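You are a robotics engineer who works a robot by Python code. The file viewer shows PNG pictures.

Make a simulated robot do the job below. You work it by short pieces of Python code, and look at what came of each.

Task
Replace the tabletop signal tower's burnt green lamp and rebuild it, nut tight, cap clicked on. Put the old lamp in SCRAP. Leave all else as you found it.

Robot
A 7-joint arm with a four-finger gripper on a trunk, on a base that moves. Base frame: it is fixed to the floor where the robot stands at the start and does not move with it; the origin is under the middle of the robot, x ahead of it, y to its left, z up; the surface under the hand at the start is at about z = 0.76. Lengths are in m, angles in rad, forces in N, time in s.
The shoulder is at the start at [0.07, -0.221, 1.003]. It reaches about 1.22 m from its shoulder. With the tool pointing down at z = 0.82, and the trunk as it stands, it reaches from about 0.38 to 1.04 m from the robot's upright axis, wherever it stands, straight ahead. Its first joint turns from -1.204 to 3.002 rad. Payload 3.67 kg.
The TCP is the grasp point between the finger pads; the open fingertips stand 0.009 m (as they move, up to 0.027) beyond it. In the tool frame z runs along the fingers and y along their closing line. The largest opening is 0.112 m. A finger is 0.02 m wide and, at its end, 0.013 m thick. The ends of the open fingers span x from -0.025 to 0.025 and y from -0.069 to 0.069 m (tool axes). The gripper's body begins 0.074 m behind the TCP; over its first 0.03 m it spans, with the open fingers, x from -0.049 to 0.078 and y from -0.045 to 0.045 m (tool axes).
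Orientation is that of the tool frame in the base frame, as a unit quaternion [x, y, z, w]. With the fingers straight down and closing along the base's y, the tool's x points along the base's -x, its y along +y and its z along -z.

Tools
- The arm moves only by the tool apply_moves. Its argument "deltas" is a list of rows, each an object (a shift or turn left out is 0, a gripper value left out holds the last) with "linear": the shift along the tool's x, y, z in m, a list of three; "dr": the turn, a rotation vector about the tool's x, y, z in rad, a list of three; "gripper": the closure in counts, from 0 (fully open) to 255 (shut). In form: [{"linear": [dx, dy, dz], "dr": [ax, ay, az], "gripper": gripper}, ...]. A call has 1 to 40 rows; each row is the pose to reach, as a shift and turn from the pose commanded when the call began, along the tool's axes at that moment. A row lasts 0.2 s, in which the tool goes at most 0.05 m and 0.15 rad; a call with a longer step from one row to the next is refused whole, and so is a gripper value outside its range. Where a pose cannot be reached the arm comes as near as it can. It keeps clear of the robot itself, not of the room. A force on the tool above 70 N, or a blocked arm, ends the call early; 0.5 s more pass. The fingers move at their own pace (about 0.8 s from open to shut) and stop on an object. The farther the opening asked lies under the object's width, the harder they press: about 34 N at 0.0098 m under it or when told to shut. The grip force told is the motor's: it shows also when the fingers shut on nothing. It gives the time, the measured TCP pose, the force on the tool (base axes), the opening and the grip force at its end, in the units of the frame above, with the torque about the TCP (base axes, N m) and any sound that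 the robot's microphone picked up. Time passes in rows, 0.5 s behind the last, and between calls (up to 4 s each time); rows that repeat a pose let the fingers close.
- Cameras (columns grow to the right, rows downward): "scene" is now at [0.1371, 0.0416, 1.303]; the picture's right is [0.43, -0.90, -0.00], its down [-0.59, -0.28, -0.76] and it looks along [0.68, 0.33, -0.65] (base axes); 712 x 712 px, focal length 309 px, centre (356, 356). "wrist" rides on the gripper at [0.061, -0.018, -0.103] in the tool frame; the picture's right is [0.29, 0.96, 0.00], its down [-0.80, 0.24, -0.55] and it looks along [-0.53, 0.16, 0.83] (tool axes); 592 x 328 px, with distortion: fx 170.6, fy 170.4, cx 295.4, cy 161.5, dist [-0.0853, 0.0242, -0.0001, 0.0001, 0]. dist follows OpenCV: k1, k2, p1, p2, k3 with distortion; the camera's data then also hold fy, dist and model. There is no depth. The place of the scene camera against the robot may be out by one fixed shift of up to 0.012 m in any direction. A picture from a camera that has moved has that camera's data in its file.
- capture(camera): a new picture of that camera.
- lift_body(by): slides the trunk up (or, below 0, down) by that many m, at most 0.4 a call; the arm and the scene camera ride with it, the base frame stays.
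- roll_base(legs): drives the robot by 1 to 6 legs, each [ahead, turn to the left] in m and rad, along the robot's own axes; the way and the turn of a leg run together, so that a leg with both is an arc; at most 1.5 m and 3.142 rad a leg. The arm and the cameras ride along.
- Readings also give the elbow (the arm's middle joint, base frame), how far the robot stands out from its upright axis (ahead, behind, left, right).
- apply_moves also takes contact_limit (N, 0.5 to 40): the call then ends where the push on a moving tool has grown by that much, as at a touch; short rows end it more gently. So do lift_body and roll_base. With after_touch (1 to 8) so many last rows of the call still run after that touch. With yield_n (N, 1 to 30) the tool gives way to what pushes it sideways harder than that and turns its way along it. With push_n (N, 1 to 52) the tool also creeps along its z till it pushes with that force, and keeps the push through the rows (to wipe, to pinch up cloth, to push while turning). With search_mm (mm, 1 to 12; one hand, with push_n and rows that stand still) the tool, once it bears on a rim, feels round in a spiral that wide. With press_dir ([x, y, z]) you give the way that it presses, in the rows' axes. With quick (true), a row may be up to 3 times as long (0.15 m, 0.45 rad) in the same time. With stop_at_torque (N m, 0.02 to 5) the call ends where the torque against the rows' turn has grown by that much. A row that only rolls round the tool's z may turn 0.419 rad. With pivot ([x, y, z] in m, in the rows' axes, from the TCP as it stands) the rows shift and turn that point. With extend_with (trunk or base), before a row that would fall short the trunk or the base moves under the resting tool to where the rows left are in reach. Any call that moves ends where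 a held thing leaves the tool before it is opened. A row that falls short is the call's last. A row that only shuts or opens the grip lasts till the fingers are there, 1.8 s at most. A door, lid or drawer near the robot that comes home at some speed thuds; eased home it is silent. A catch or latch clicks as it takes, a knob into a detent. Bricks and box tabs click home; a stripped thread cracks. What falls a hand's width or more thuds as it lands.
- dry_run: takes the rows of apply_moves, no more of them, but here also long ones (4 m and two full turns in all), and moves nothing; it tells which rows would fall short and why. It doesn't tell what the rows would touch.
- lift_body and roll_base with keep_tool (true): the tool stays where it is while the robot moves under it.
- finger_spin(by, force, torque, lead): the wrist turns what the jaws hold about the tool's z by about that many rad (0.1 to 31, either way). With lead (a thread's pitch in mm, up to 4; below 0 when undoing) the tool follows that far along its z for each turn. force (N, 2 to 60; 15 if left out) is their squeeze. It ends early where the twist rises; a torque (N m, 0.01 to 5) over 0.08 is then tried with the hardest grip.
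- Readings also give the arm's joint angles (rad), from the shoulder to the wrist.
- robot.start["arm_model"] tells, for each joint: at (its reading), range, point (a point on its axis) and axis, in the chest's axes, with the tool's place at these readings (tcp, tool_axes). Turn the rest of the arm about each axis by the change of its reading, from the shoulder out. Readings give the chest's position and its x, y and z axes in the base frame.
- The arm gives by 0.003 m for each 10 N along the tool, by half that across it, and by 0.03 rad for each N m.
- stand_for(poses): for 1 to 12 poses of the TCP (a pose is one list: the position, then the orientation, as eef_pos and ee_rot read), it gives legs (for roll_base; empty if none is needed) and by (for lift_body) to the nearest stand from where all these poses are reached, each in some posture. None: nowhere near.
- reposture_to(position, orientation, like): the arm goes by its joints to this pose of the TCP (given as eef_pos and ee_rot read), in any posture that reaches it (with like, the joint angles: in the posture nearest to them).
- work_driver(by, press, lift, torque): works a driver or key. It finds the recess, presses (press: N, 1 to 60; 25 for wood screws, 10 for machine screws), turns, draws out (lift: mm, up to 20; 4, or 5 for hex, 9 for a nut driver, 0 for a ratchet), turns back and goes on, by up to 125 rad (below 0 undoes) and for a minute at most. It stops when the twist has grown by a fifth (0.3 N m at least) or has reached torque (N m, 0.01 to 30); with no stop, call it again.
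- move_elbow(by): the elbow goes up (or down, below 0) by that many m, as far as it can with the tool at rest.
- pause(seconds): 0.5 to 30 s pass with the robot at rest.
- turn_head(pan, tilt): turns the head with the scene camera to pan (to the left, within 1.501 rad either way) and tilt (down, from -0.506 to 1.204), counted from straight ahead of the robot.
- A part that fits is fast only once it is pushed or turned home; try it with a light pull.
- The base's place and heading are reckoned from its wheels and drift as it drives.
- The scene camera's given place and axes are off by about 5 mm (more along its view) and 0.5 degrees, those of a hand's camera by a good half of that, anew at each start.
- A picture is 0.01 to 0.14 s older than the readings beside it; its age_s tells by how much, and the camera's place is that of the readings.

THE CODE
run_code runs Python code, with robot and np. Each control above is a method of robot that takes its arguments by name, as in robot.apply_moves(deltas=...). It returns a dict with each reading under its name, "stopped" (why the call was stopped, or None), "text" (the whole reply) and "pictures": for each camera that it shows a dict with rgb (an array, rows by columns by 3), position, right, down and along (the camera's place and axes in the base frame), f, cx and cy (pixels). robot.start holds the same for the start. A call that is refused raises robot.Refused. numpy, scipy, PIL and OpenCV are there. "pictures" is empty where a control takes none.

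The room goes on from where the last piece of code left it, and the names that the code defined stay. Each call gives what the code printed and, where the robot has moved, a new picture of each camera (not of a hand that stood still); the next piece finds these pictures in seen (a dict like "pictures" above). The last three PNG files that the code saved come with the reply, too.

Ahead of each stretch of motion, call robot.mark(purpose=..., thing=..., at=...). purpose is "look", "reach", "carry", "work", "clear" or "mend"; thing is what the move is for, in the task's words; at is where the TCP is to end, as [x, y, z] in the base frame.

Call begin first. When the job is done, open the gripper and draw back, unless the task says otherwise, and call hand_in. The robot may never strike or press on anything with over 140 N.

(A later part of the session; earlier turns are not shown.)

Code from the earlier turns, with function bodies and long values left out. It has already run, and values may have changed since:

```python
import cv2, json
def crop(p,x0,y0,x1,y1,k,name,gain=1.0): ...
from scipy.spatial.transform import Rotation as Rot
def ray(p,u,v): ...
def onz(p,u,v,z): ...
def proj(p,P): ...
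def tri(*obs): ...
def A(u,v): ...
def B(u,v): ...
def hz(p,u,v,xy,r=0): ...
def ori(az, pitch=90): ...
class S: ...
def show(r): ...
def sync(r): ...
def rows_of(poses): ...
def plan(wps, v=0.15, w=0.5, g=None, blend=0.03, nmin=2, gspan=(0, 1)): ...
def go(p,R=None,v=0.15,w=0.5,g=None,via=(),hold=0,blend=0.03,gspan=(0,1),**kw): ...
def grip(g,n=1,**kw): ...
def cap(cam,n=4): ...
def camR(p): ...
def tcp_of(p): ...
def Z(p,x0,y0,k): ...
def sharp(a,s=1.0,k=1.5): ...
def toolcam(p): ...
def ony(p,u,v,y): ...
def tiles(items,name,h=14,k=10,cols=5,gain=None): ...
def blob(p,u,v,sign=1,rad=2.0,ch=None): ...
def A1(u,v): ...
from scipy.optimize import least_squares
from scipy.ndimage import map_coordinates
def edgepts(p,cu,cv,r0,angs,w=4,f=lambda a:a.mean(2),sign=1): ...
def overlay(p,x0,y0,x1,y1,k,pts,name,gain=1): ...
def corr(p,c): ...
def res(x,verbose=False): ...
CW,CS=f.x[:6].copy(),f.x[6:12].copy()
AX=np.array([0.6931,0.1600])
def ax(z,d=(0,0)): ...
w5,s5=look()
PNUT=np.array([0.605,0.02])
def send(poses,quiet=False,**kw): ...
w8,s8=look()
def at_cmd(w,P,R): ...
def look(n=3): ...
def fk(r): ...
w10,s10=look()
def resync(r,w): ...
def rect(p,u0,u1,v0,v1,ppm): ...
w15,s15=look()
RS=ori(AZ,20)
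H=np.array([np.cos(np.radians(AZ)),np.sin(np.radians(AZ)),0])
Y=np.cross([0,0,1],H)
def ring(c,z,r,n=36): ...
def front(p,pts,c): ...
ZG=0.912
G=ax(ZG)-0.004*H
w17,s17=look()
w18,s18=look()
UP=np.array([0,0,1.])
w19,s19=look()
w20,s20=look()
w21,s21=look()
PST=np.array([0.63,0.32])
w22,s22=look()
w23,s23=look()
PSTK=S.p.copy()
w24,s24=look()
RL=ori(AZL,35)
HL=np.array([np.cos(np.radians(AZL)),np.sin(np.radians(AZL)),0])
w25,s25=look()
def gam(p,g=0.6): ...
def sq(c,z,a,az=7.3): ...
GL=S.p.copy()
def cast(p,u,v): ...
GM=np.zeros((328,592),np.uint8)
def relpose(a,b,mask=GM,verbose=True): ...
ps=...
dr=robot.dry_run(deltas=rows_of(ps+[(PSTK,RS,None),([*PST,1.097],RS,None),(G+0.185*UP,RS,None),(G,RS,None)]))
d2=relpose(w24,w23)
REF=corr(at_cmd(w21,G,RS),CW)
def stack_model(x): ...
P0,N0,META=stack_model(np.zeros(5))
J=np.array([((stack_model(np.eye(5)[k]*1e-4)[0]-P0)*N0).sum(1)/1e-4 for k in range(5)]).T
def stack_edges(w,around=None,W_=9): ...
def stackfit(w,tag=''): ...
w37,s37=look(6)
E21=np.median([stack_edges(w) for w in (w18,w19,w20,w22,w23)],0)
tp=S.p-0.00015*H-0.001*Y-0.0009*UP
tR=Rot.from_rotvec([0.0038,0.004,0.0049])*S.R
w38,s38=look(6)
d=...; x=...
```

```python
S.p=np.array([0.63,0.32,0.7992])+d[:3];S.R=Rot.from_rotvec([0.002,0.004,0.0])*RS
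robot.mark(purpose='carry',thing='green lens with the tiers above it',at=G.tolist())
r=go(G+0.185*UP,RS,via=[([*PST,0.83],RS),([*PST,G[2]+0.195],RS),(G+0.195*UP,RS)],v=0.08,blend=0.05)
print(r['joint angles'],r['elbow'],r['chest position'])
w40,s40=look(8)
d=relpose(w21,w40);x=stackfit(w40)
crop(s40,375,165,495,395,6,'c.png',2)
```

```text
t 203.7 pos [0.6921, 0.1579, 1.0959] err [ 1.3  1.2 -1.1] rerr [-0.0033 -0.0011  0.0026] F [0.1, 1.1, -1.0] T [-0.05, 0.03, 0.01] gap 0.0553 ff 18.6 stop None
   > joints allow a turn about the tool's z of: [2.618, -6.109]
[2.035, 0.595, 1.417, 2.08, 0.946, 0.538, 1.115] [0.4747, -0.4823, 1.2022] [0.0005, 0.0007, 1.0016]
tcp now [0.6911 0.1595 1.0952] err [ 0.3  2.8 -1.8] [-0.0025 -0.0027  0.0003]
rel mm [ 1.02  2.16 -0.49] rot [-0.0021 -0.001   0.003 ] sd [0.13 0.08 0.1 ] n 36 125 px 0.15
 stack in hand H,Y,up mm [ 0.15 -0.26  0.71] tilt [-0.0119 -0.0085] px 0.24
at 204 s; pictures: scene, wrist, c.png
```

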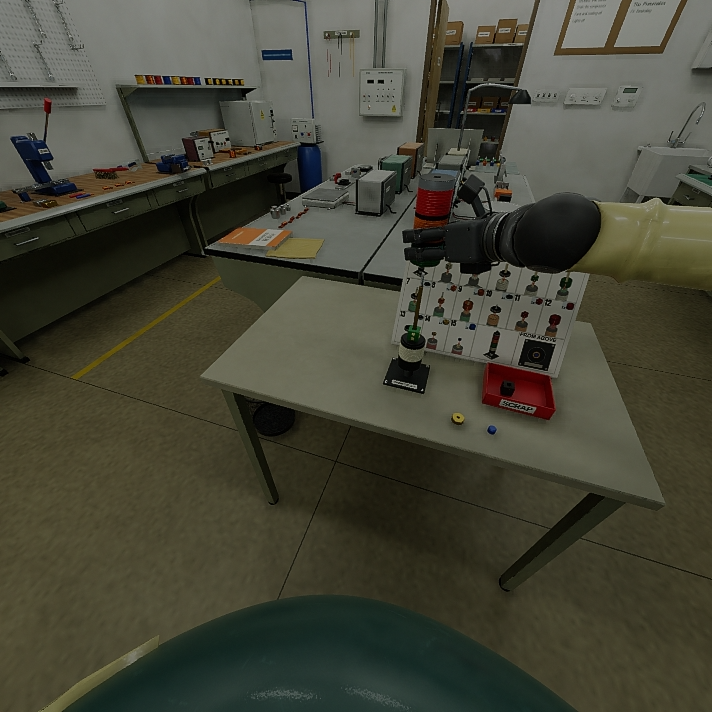

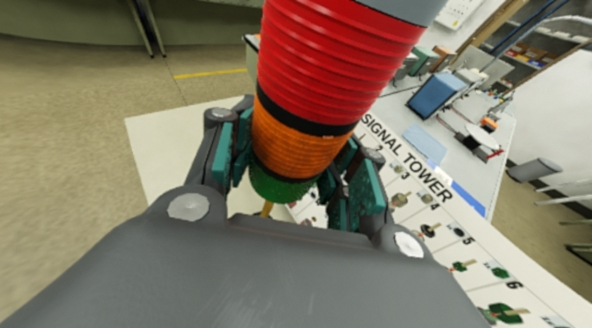

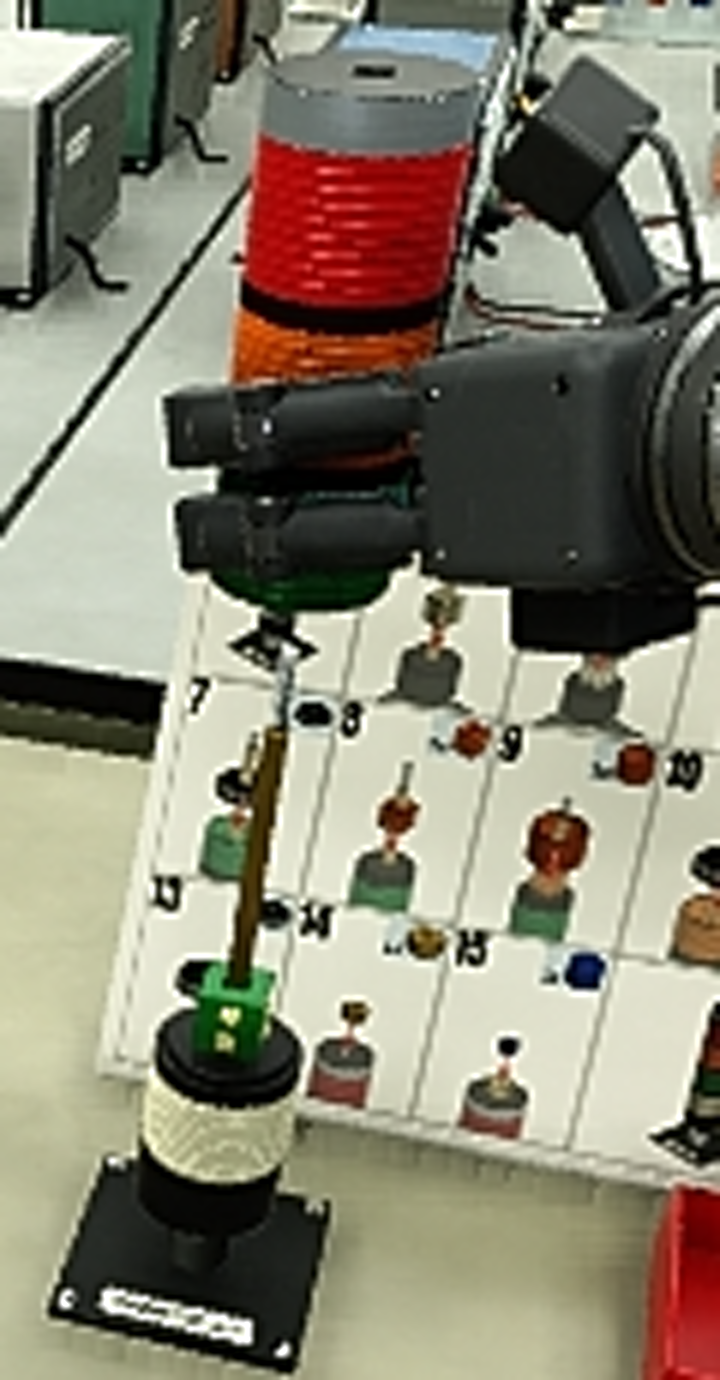

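```python
def relpose2(a,b,mask=GM):
    # b against its own nominal pose, with a as the reference; far features count mainly across their epipolar line
    def pre(p):
        g=np.asarray(p['rgb'],np.float32).mean(2);g=np.log(g+20);g=cv2.GaussianBlur(g,(0,0),.8)-cv2.GaussianBlur(g,(0,0),6);return np.clip(128+g*130,0,255).astype(np.uint8)
    ga,gb=pre(a),pre(b);m=(1-cv2.dilate(mask,np.ones((13,13),np.uint8)))
    m[:8]=0;m[-8:]=0;m[:,:8]=0;m[:,-8:]=0
    p0=cv2.goodFeaturesToTrack(ga,500,0.02,5,mask=m)[:,0];cs_=[cast(a,*u) for u in p0];ok=[c[0] is not None for c in cs_]
    p0=p0[ok];X=np.array([c[0] for c in cs_ if c[0] is not None]);far=np.array([c[1]=='far' for c in cs_ if c[0] is not None])
    g0=proj(b,X).astype(np.float32)
    p1,st,er=cv2.calcOpticalFlowPyrLK(ga,gb,p0[:,None].copy(),g0[:,None].copy(),winSize=(13,13),maxLevel=0,criteria=(3,60,1e-4),flags=cv2.OPTFLOW_USE_INITIAL_FLOW)
    U=p1[:,0];ok=(st[:,0]>0)&(m[np.clip(g0[:,1],0,327).astype(int),np.clip(g0[:,0],0,591).astype(int)]>0)&(np.linalg.norm(U-g0,axis=1)<5)
    X,U,far=X[ok],U[ok],far[ok]
    E=proj(b,a['position']+(X-a['position'])*0.7)-proj(b,X);L=np.linalg.norm(E,axis=1)+1e-9;E/=L[:,None];wt=np.where(far,0.15/np.hypot(0.15,L),1)
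    def rr(x):
        e=proj(corr(at_cmd(a,b['P']+x[:3],Rot.from_rotvec(x[3:])*b['R']),CW),X)-U
        return np.r_[(e*E).sum(1)*wt,e[:,0]*E[:,1]-e[:,1]*E[:,0]]
    g=least_squares(rr,np.zeros(6),loss='cauchy',f_scale=0.25,x_scale=1e-3)
    sg=1.48*np.median(np.abs(g.fun));sd=sg*np.sqrt(np.diag(np.linalg.inv(g.jac.T@g.jac)))
    print('rel mm',np.round(g.x[:3]*1e3,2),'H,Y',np.round([g.x[:3]@H*1e3,g.x[:3]@Y*1e3],2),'rot',g.x[3:],'sd',np.round(sd[:3]*1e3,2),'n',(~far).sum(),far.sum(),'px',round(sg,2))
    return g.x
relpose2(w19,w20);relpose2(w18,w19)
S.p=S.p+d[:3];S.R=Rot.from_rotvec(d[3:])*S.R
r=go(G+0.105*UP,RS,via=[(G+0.165*UP,RS)],v=0.024,contact_limit=2.5,blend=0.01)
w41,s41=look(8)
d=relpose2(w20,w41);x=stackfit(w41)
crop(s41,375,195,495,395,6,'c.png',2)
```

```text
rel mm [-1.03 -0.32 -1.12] H,Y [-0.85  0.66] rot [ 0.0001 -0.0009  0.0001] sd [0.23 0.1  0.33] n 133 42 px 0.29
rel mm [ 0.16 -0.45 -2.71] H,Y [-0.28 -0.39] rot [-0.0015 -0.0046  0.0017] sd [0.7  0.7  1.58] n 101 8 px 0.54
t 208.2 pos [0.6897, 0.1549, 1.0179] err [-1.1 -1.8  0.9] rerr [-0.0033 -0.0011  0.0026] F [0.3, -0.5, -1.8] T [-0.03, -0.02, 0.0] gap 0.0553 ff 18.8 stop None
   > joints allow a turn about the tool's z of: [2.618, -5.236]
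tcp now [0.6903 0.1563 1.0174] err [-0.5 -0.4  0.4] [-0.0003 -0.0032  0.0025]
rel mm [ 0.08 -1.    1.61] H,Y [-0.77 -0.63] rot [-0.0023 -0.0007  0.0028] sd [0.17 0.07 0.23] n 124 75 px 0.24
 stack in hand H,Y,up mm [ 0.14 -0.26  0.75] tilt [-0.0118 -0.009 ] px 0.21
at 208 s; pictures: scene, wrist, c.png
```

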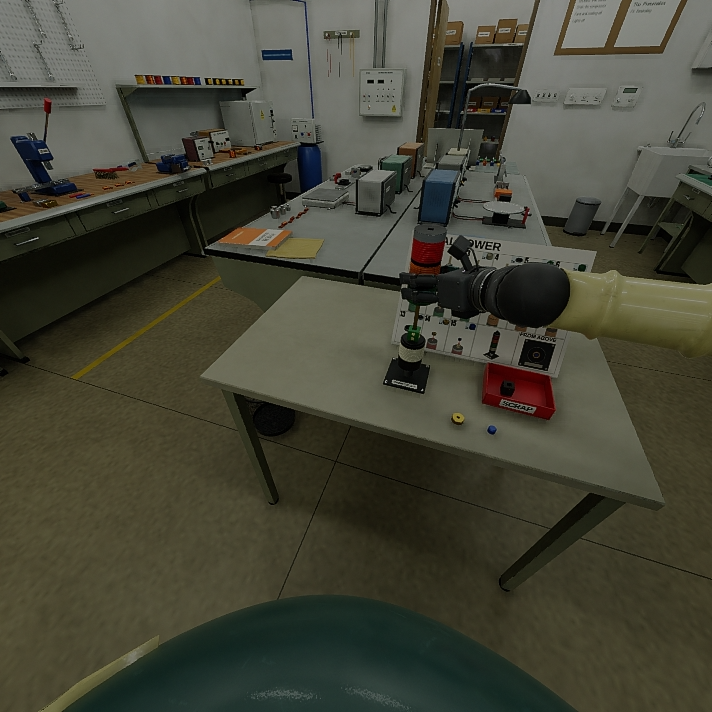

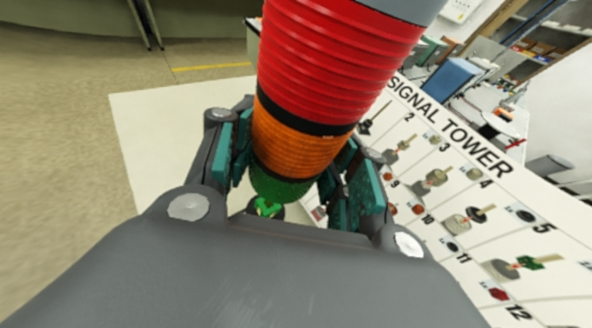

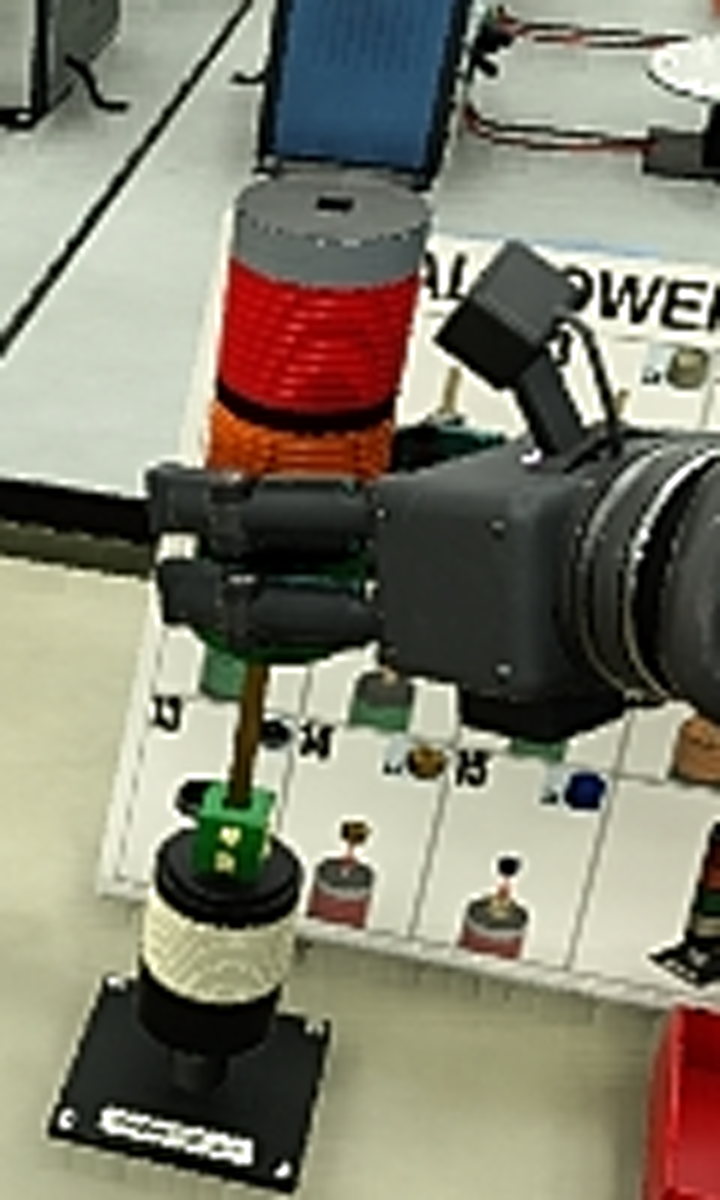

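```python
S.p=S.p-0.0005*H-0.0007*Y+0.0012*UP
r=send([(G+z*UP,RS,None) for z in (0.105,0.103,0.1005,0.098,0.0955,0.093,0.0905,0.088,0.086,0.0845)],contact_limit=2.5)
w42,s42=look(8)
d=relpose2(w20,w42);x=stackfit(w42)
```

```text
t 210.5 pos [0.691, 0.156, 0.9953] err [ 0.2 -0.7 -1.2] rerr [-0.0033 -0.0011  0.0026] F [0.2, 0.3, -3.0] T [0.0, 0.07, -0.02] gap 0.0553 ff 18.6 stop None
   > joints allow a turn about the tool's z of: [2.793, -5.061]
tcp now [0.6902 0.1584 0.9947] err [-0.6  1.7 -1.8] [-0.0009 -0.0037  0.003 ]
rel mm [ 0.19  0.09 -0.45] H,Y [ 0.19 -0.11] rot [-0.002  -0.0011  0.0027] sd [0.02 0.01 0.02] n 136 81 px 0.07
 stack in hand H,Y,up mm [ 0.16 -0.38  0.65] tilt [-0.0147 -0.0074] px 0.23
at 211 s; pictures: scene, wrist
```

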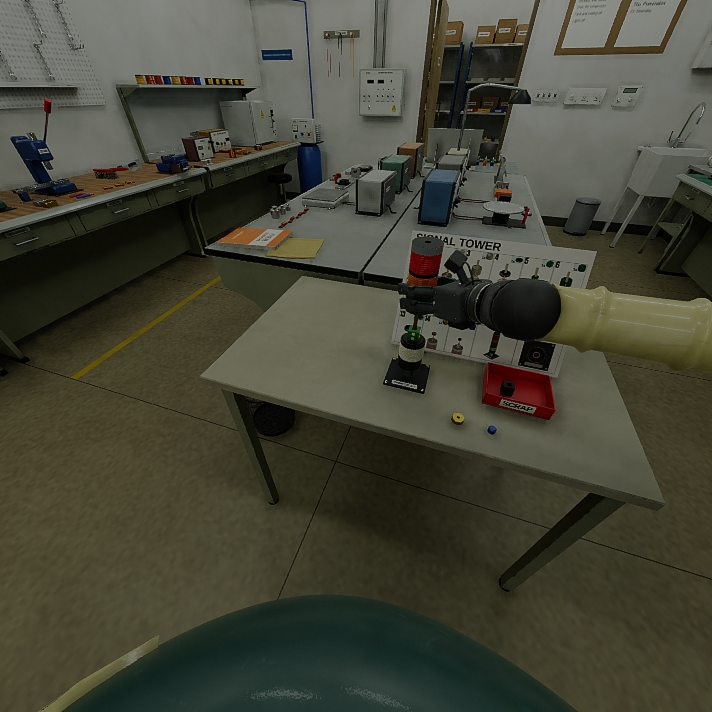

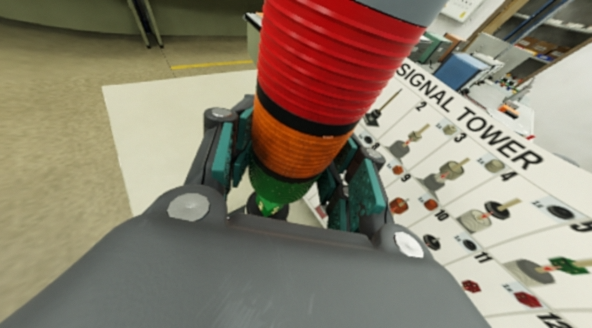

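```python
S.p=S.p+0.0002*H-0.0001*Y
E42=stack_edges(w42,E21,8);names=np.array([m[0] for m in META])
def changed(w):
    e=stack_edges(w,E42,9)-E42;o={n:round(float(np.median(e[names==n])),1) for n in dict.fromkeys(names)};print(o);return max(abs(v) for k,v in o.items() if not k.startswith('sil'))
for z in (0.064,0.045,0.028):
    r=go(G+z*UP,RS,v=0.016,contact_limit=3)
    w43,s43=look(4)
    if z==0.045: relpose2(w19,w43)
    x=stackfit(w43)
    if changed(w43)>2.5 or r['stopped']: break
crop(w43,130,0,470,240,4,'a.png')
crop(s43,375,225,495,395,6,'c.png',2)
```

```text
t 212.8 pos [0.6901, 0.1558, 0.9751] err [-0.7 -0.9 -0.9] rerr [-0.0033 -0.0011  0.0026] F [0.4, -0.1, -1.5] T [0.01, 0.01, -0.03] gap 0.0553 ff 18.7 stop None
   > joints allow a turn about the tool's z of: [2.793, -4.887]
tcp now [0.6902 0.1571 0.9741] err [-0.6  0.3 -1.9] [-0.0033 -0.0032  0.0009]
 stack in hand H,Y,up mm [ 0.2  -0.37  0.7 ] tilt [-0.0143 -0.009 ] px 0.24
{np.str_('red_bot'): 0.0, np.str_('or_top'): -0.0, np.str_('or_bot'): -0.0, np.str_('cover'): -0.0, np.str_('sil-1'): -0.0, np.str_('sil1'): -0.0}
t 214.8 pos [0.6904, 0.1566, 0.9557] err [-0.4 -0.1 -1.3] rerr [-0.0018 -0.0003  0.0036] F [1.3, 0.2, -1.5] T [0.0, 0.04, 0.02] gap 0.0553 ff 18.6 stop None
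   > joints allow a turn about the tool's z of: [2.793, -4.712]
tcp now [0.6899 0.1567 0.9545] err [-0.9 -0.  -2.5] [-0.0027 -0.001   0.0021]
rel mm [-1.41  0.17 -0.03] H,Y [-0.67  1.25] rot [-0.0013 -0.0009  0.0025] sd [0.03 0.02 0.03] n 154 47 px 0.08
 stack in hand H,Y,up mm [ 0.09 -0.07  0.91] tilt [-0.0011 -0.0098] px 0.25
{np.str_('red_bot'): 0.2, np.str_('or_top'): 0.2, np.str_('or_bot'): -0.0, np.str_('cover'): -0.0, np.str_('sil-1'): -1.4, np.str_('sil1'): 1.4}
t 216.8 pos [0.6905, 0.1566, 0.9391] err [-0.3 -0.1 -0.9] rerr [-0.0033 -0.0011  0.0026] F [1.0, -0.2, -2.2] T [-0.02, -0.01, -0.01] gap 0.0553 ff 19.0 stop None
   > joints allow a turn about the tool's z of: [2.793, -4.538]
tcp now [0.6894 0.1561 0.9387] err [-1.4 -0.6 -1.3] [-0.0018 -0.0032  0.003 ]
 stack in hand H,Y,up mm [ 0.13 -0.1   0.81] tilt [-0.0018 -0.0077] px 0.25
{np.str_('red_bot'): 0.4, np.str_('or_top'): 0.6, np.str_('or_bot'): -0.0, np.str_('cover'): -0.0, np.str_('sil-1'): -0.5, np.str_('sil1'): 1.1}
at 217 s; pictures: scene, wrist, a.png, c.png
```

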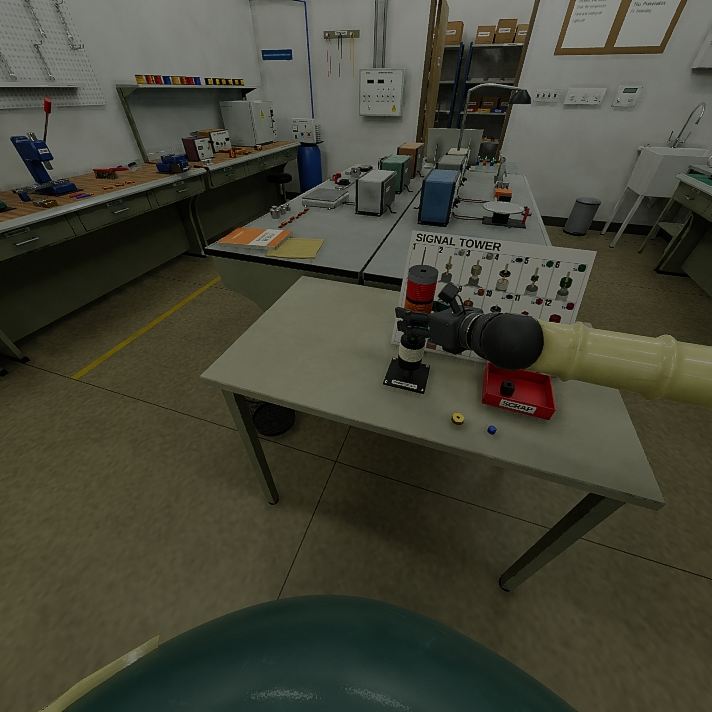

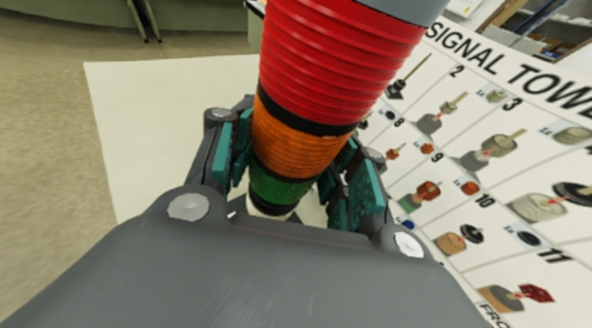

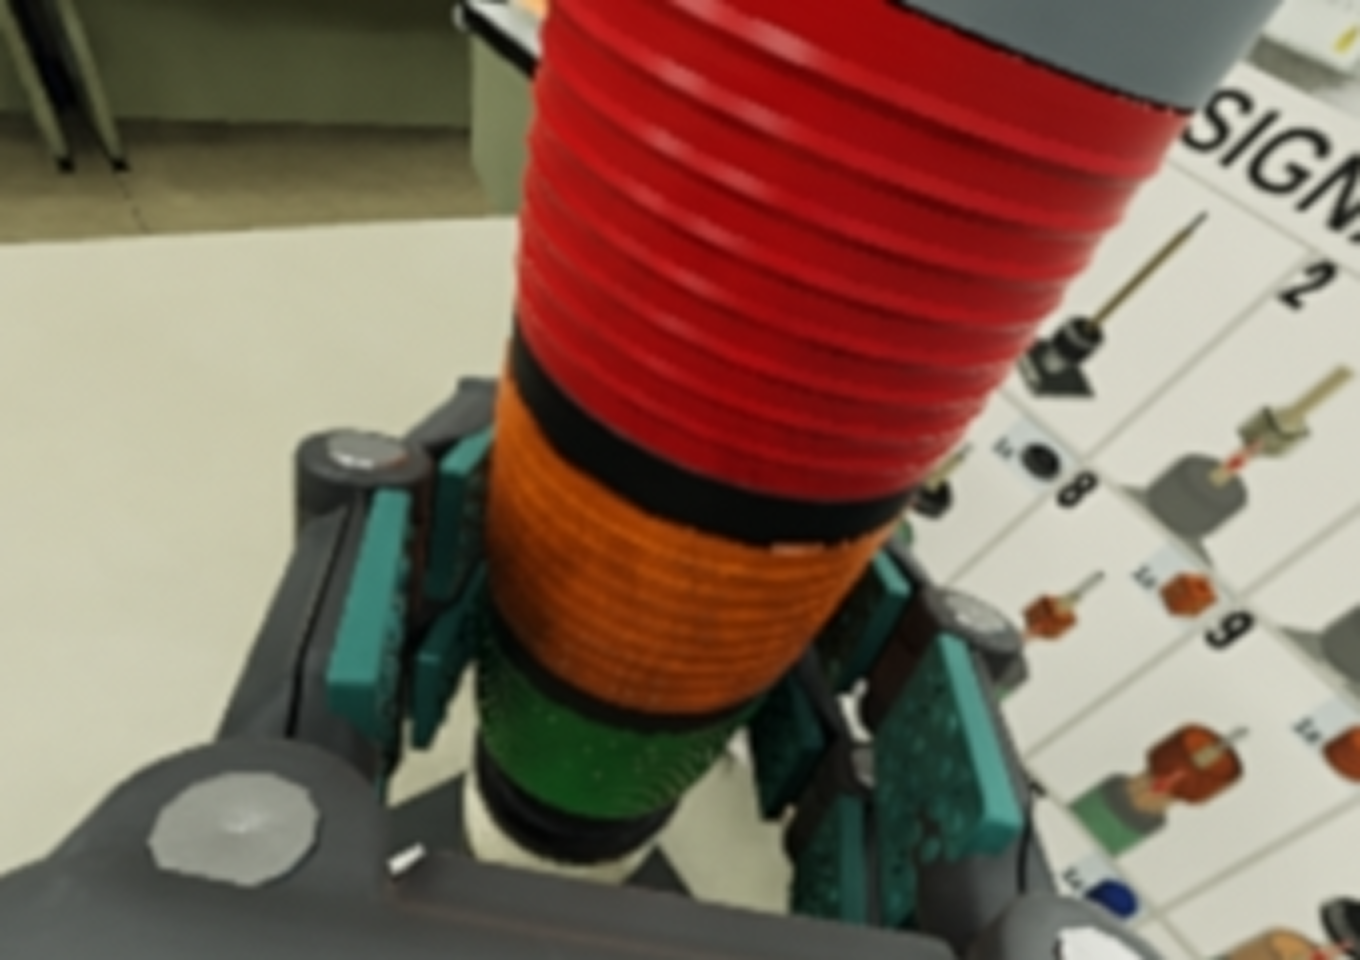

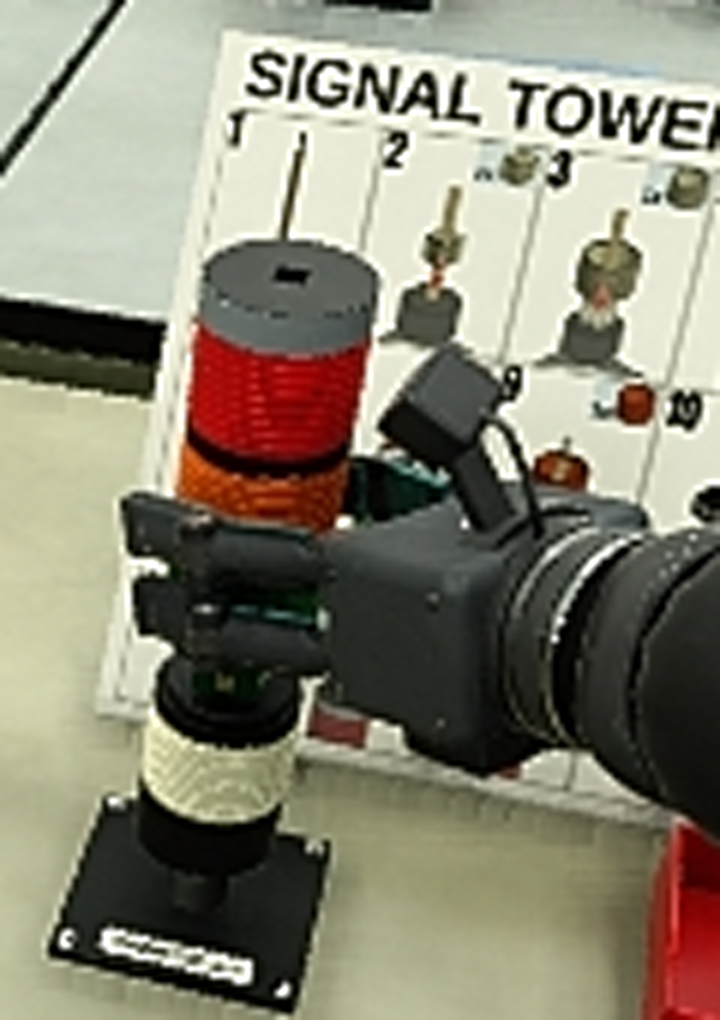

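```python
S.p=S.p-0.0006*H+0.0007*Y
r=send([(G+z*UP,RS,None) for z in (0.027,0.0245,0.0215,0.0185,0.0155,0.0125,0.010,0.008,0.0065,0.005,0.0038,0.0026,0.0014,0.0002,-0.001,-0.002,-0.003)],contact_limit=5)
w44,s44=look(6)
d=relpose(w18,w44);x=stackfit(w44);changed(w44)
crop(np.hstack([w['rgb'][0:240,220:450] for w in (w18,w44)]),0,0,460,240,3,'a.png')
crop(np.hstack([w['rgb'][255:395,380:460] for w in (s18,s44)]),0,0,160,140,8,'c.png',2)
```

```text
t 220.5 pos [0.6909, 0.1555, 0.9117] err [ 0.1 -1.2  0. ] rerr [0.0004 0.004  0.0015] F [0.0, 1.4, 0.3] T [-0.01, 0.06, 0.04] gap 0.0553 ff 19.4 stop stopped in row 16: the force on the tool changed by as much as was asked; the commanded pose now lies on the row's line, as far along as the tool got
   > joints allow a turn about the tool's z of: [2.793, -4.363]
   > stopped in row 16: the force on the tool changed by as much as was asked; the commanded pose now lies on the row's line, as far along as the tool got
tcp now [0.6915 0.1562 0.9117] err [ 0.7 -0.5  0. ] [0.0009 0.0012 0.0008]
rel mm [-0.25 -0.05 -0.41] rot [0.0006 0.0032 0.0021] sd [0.01 0.01 0.02] n 127 8 px 0.03
 stack in hand H,Y,up mm [ 0.06 -0.18  0.73] tilt [-0.0055 -0.0052] px 0.28
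{np.str_('red_bot'): 0.3, np.str_('or_top'): 0.1, np.str_('or_bot'): 0.0, np.str_('cover'): 0.0, np.str_('sil-1'): -0.2, np.str_('sil1'): 0.8}
at 221 s; pictures: scene, wrist, a.png, c.png
```

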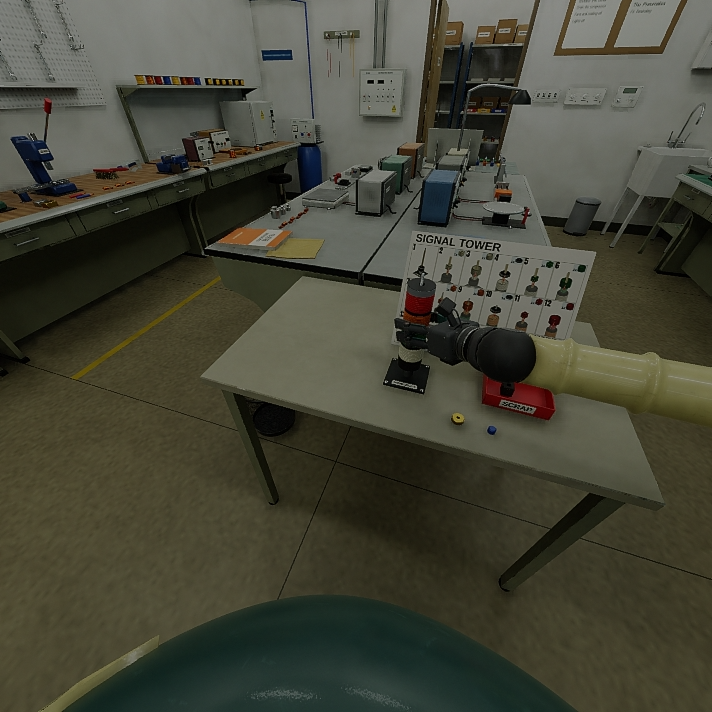

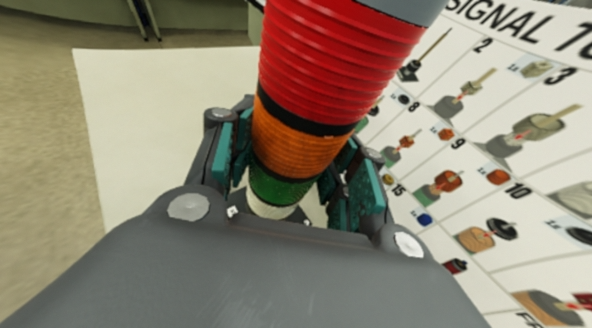

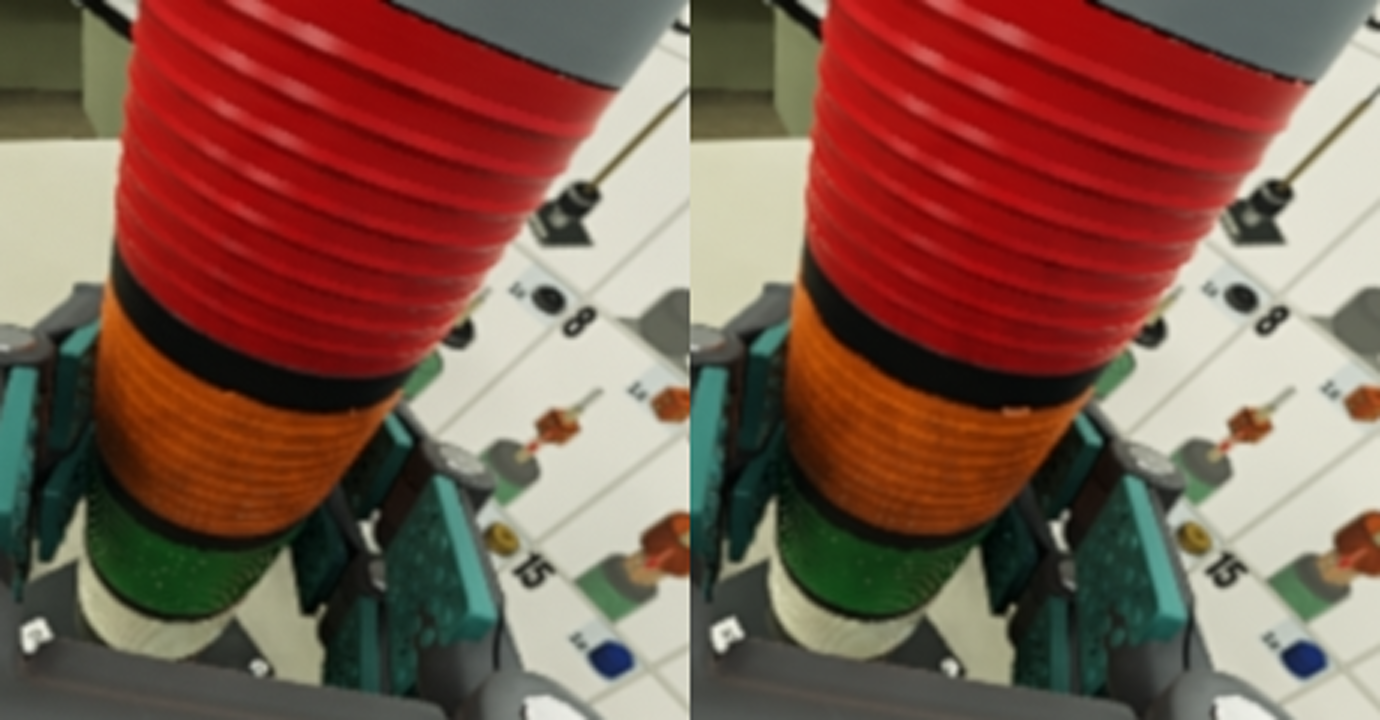

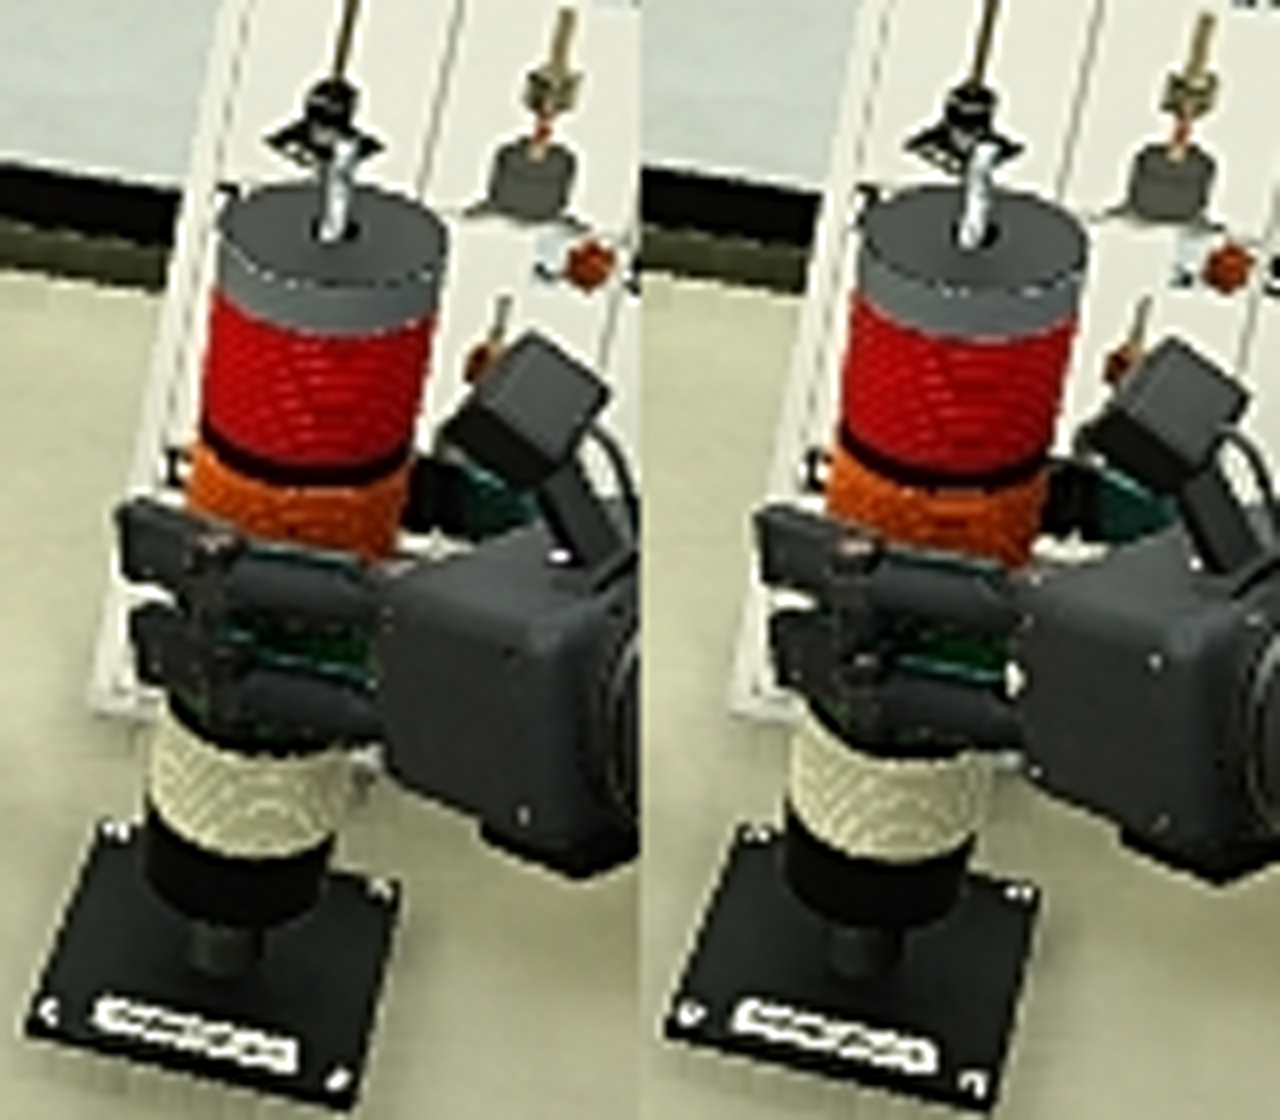

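```python
robot.mark(purpose='clear',thing='green lens with the tiers above it',at=(ax(ZG)-0.075*H).tolist())
r=send([(S.p,RS,g) for g in (133,122,105,85)])
w45,s45=look(4);relpose(w17,w45);stackfit(w17);stackfit(w45)
robot.mark(purpose='reach',thing='nut',at=[*PNUT,0.79])
r=go([*PNUT,0.83],ori(70),via=[(ax(ZG)-0.08*H,RS),([0.607,0.03,0.89],ori(62,55))],g=150,v=0.12,w=0.55,gspan=(0.45,0.95),blend=0.02)
print(r['joint angles'],r['elbow'],r['chest position'])
w46,s46=look(6)
crop(np.hstack([w['rgb'][70:200,230:370] for w in (w15,w46)]),0,0,280,130,5,'a.png')
crop(np.hstack([w['rgb'][255:395,380:460] for w in (s15,s46)]),0,0,160,140,8,'c.png',2)
```

```text
t 221.7 pos [0.6907, 0.156, 0.9112] err [-0.1 -0.7 -0.5] rerr [ 0.0026  0.0046 -0.0027] F [-0.1, 0.3, 0.3] T [0.0, 0.04, 0.02] gap 0.0751 ff 0.0 stop None
   > mean force: [-0.23, -0.01, 0.28]
   > joints allow a turn about the tool's z of: [2.793, -4.363]
tcp now [0.6912 0.1568 0.9112] err [ 0.4  0.  -0.5] [0.0014 0.0033 0.0007]
rel mm [-0.76  0.77 -0.82] rot [-0.0007  0.0047  0.0028] sd [0.01 0.02 0.03] n 127 8 px 0.04
 stack in hand H,Y,up mm [0.11 1.26 0.12] tilt [-0.0011 -0.0033] px 0.25
 stack in hand H,Y,up mm [-0.02 -0.69  0.52] tilt [-0.0076 -0.0065] px 0.23
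t 226.3 pos [0.6066, 0.0195, 0.8301] err [ 1.6 -0.5  0.1] rerr [-0.0007  0.0044 -0.0019] F [-0.1, -0.1, 0.9] T [0.03, -0.01, 0.04] gap 0.047 ff 0.1 stop None
   > joints allow a turn about the tool's z of: [3.491, -3.142]
[2.166, 0.4, 0.998, 2.032, 1.974, 1.086, 0.148] [0.4877, -0.3969, 1.263] [0.0001, -0.0013, 1.0038]
tcp now [0.6058 0.0195 0.8294] err [ 0.8 -0.5 -0.6] [-0.0001  0.0022  0.0014]
at 226 s; pictures: scene, wrist, a.png, c.png
```

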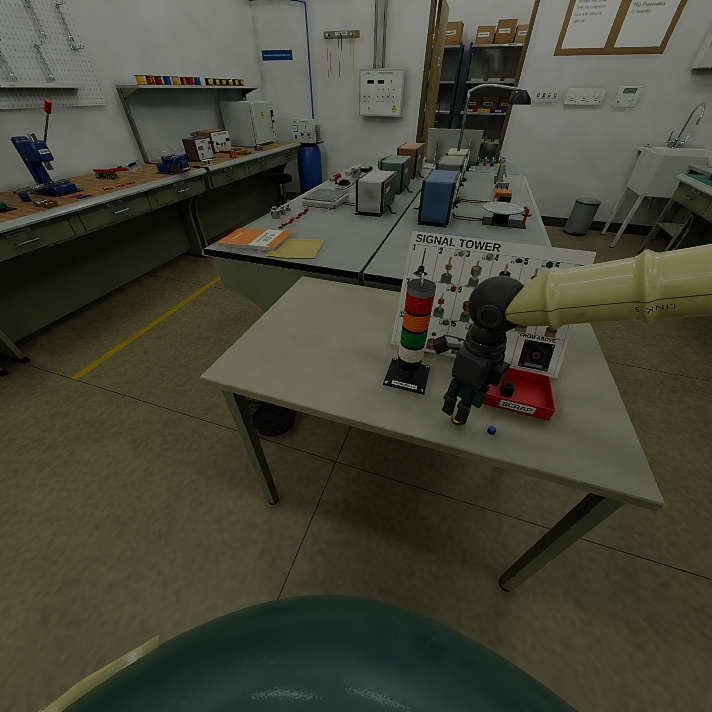

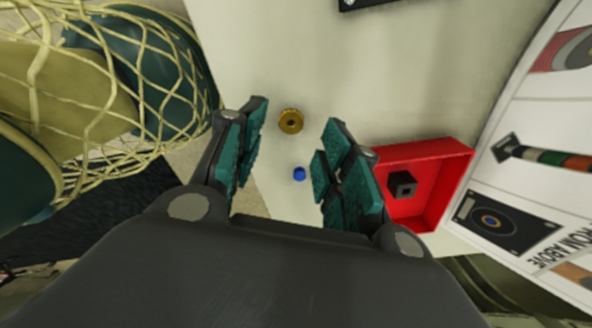

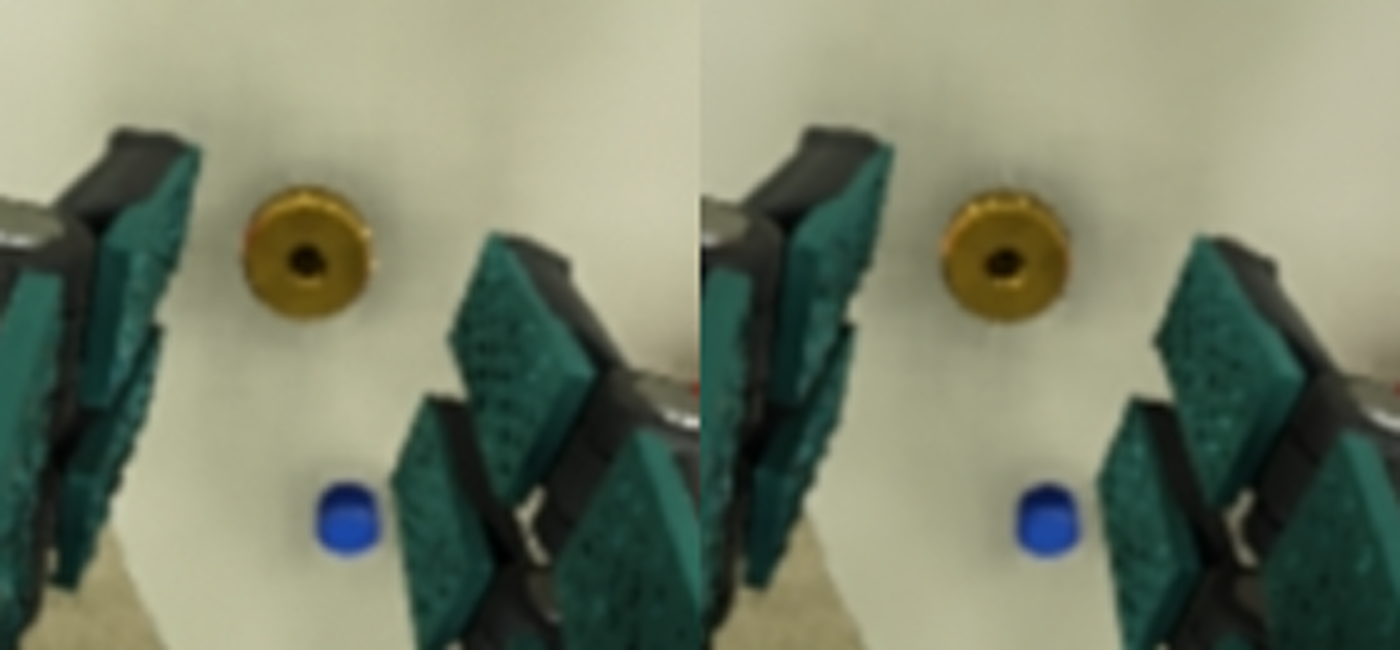

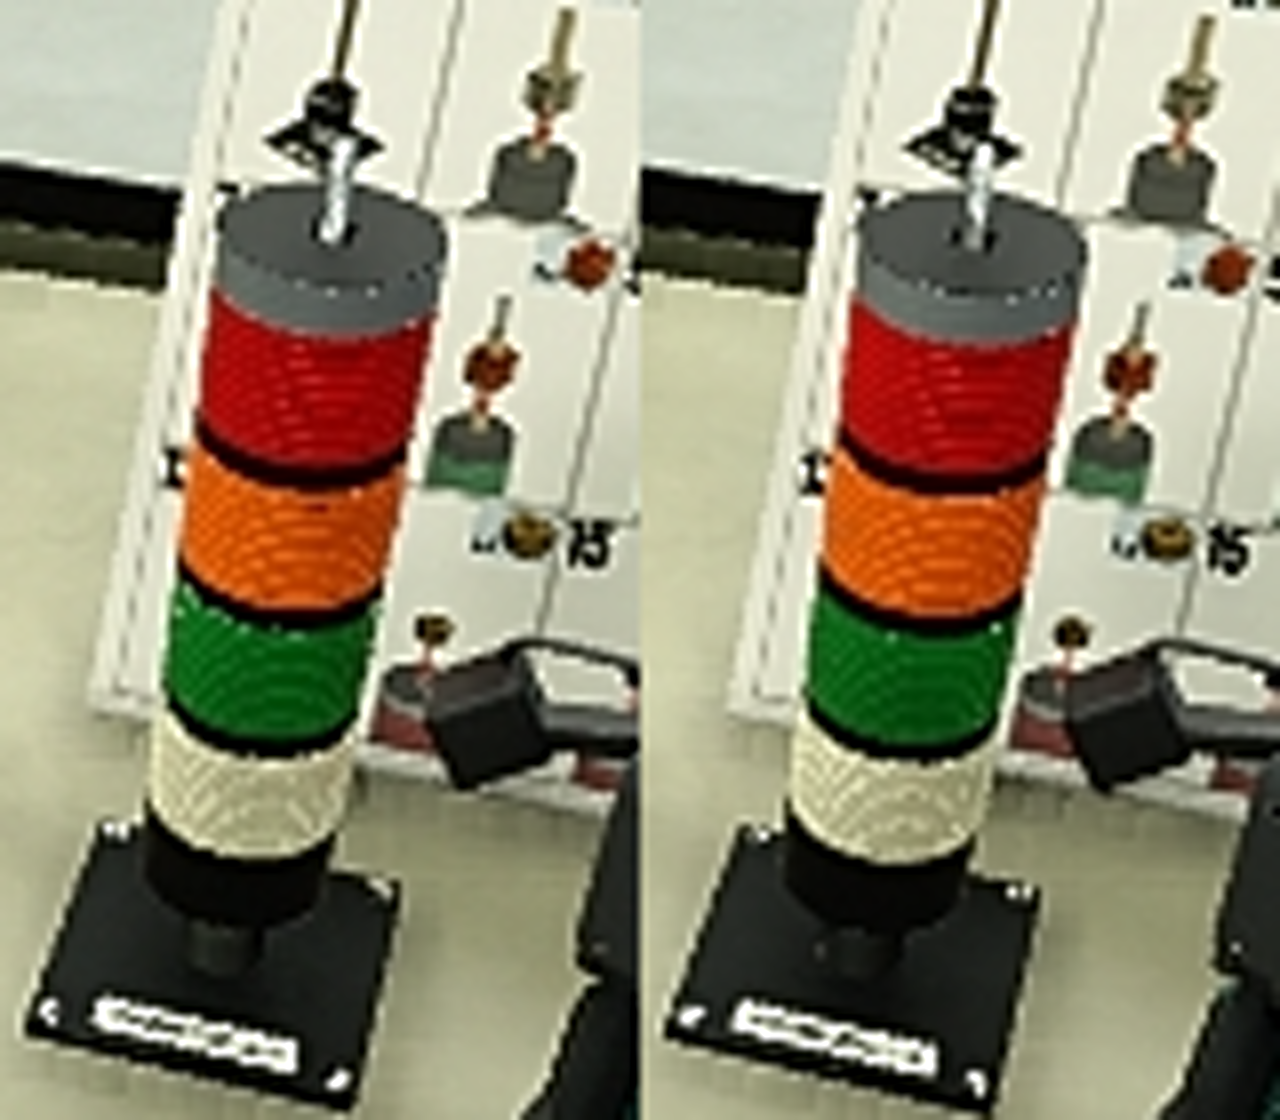

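```python
c=onz(*Z(w46,230,70,5)(304,264),0.7705);print(c)
S.p+=[0.001,-0.0003,0];S.R=Rot.from_rotvec([0,0.0025,0])*S.R
r=go([PNUT[0]+0.0002,PNUT[1]-0.0003,0.790],ori(70),v=0.06,g=170)
r=send([(S.p,S.R,g) for g in (188,202,218,218)])
w47,s47=look(4)
robot.mark(purpose='carry',thing='nut',at=ax(1.047).tolist())
r=go(ax(1.072),ori(70),via=[([*PNUT,0.84],None),([0.615,0.035,1.09],None),(ax(1.095),None)],v=0.18,blend=0.05)
print(r['joint angles'],r['elbow'],r['chest position'])
w48,s48=look(8)
w8c=corr(at_cmd(w8,ax(1.07),ori(70)),CW);w8c['P']=ax(1.07);w8c['R']=ori(70)
w5c=corr(at_cmd(w5,ax(1.07),ori(70)),CW);w5c['P']=ax(1.07);w5c['R']=ori(70)
GM2=np.zeros((328,592),np.uint8)
cv2.fillPoly(GM2,[np.array([(0,318),(140,200),(190,175),(215,105),(262,55),(325,55),(335,110),(380,150),(415,215),(500,328),(0,328)])],1)
d=relpose2(w8c,w48,GM2);relpose2(w5c,w48,GM2)
crop(np.hstack([w['rgb'][60:180,245:335] for w in (w8,w48,w10)]),0,0,270,120,6,'a.png',1.2)
```

```text
[0.6036 0.0177 0.7705]
t 228.6 pos [0.604, 0.0193, 0.79] err [-1.2 -0.4  0. ] rerr [ 0.0023 -0.0033  0.0009] F [-0.2, -0.6, 0.0] T [-0.01, 0.0, -0.03] gap 0.0377 ff 0.0 stop None
   > joints allow a turn about the tool's z of: [3.491, -3.142]
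t 230.2 pos [0.6041, 0.0194, 0.7895] err [-1.1 -0.3 -0.5] rerr [ 0.0023 -0.0033  0.0009] F [-0.8, 0.4, 0.7] T [0.0, 0.02, 0.02] gap 0.0228 ff 20.6 stop None
   > mean force: [-0.12, 0.25, 0.32]
   > joints allow a turn about the tool's z of: [3.491, -3.142]
tcp now [0.6053 0.0202 0.7882] err [ 0.1  0.5 -1.8] [ 0.0041 -0.0035  0.0006]
t 234.0 pos [0.6932, 0.1599, 1.0718] err [ 0.1 -0.1 -0.2] rerr [0.0005 0.0028 0.0009] F [-0.3, -0.4, -0.7] T [-0.01, -0.03, 0.0] gap 0.0228 ff 20.2 stop None
   > joints allow a turn about the tool's z of: [3.316, -3.142]
[2.269, 0.157, 1.215, 1.491, 2.281, 1.45, -0.061] [0.4762, -0.2704, 1.3278] [0.0001, -0.0011, 1.0039]
tcp now [0.6918 0.1604 1.0714] err [-1.3  0.4 -0.6] [-0.0009  0.0022  0.0019]
rel mm [-1.13 -0.56  0.14] H,Y [-1.11  0.61] rot [ 0.0002 -0.0011  0.0004] sd [0.02 0.01 0.01] n 192 40 px 0.05
rel mm [-1.76 -0.5  -1.06] H,Y [-1.41  1.15] rot [-0.0016 -0.0002 -0.0002] sd [0.02 0.01 0.01] n 183 37 px 0.04
at 234 s; pictures: scene, wrist, a.png
```

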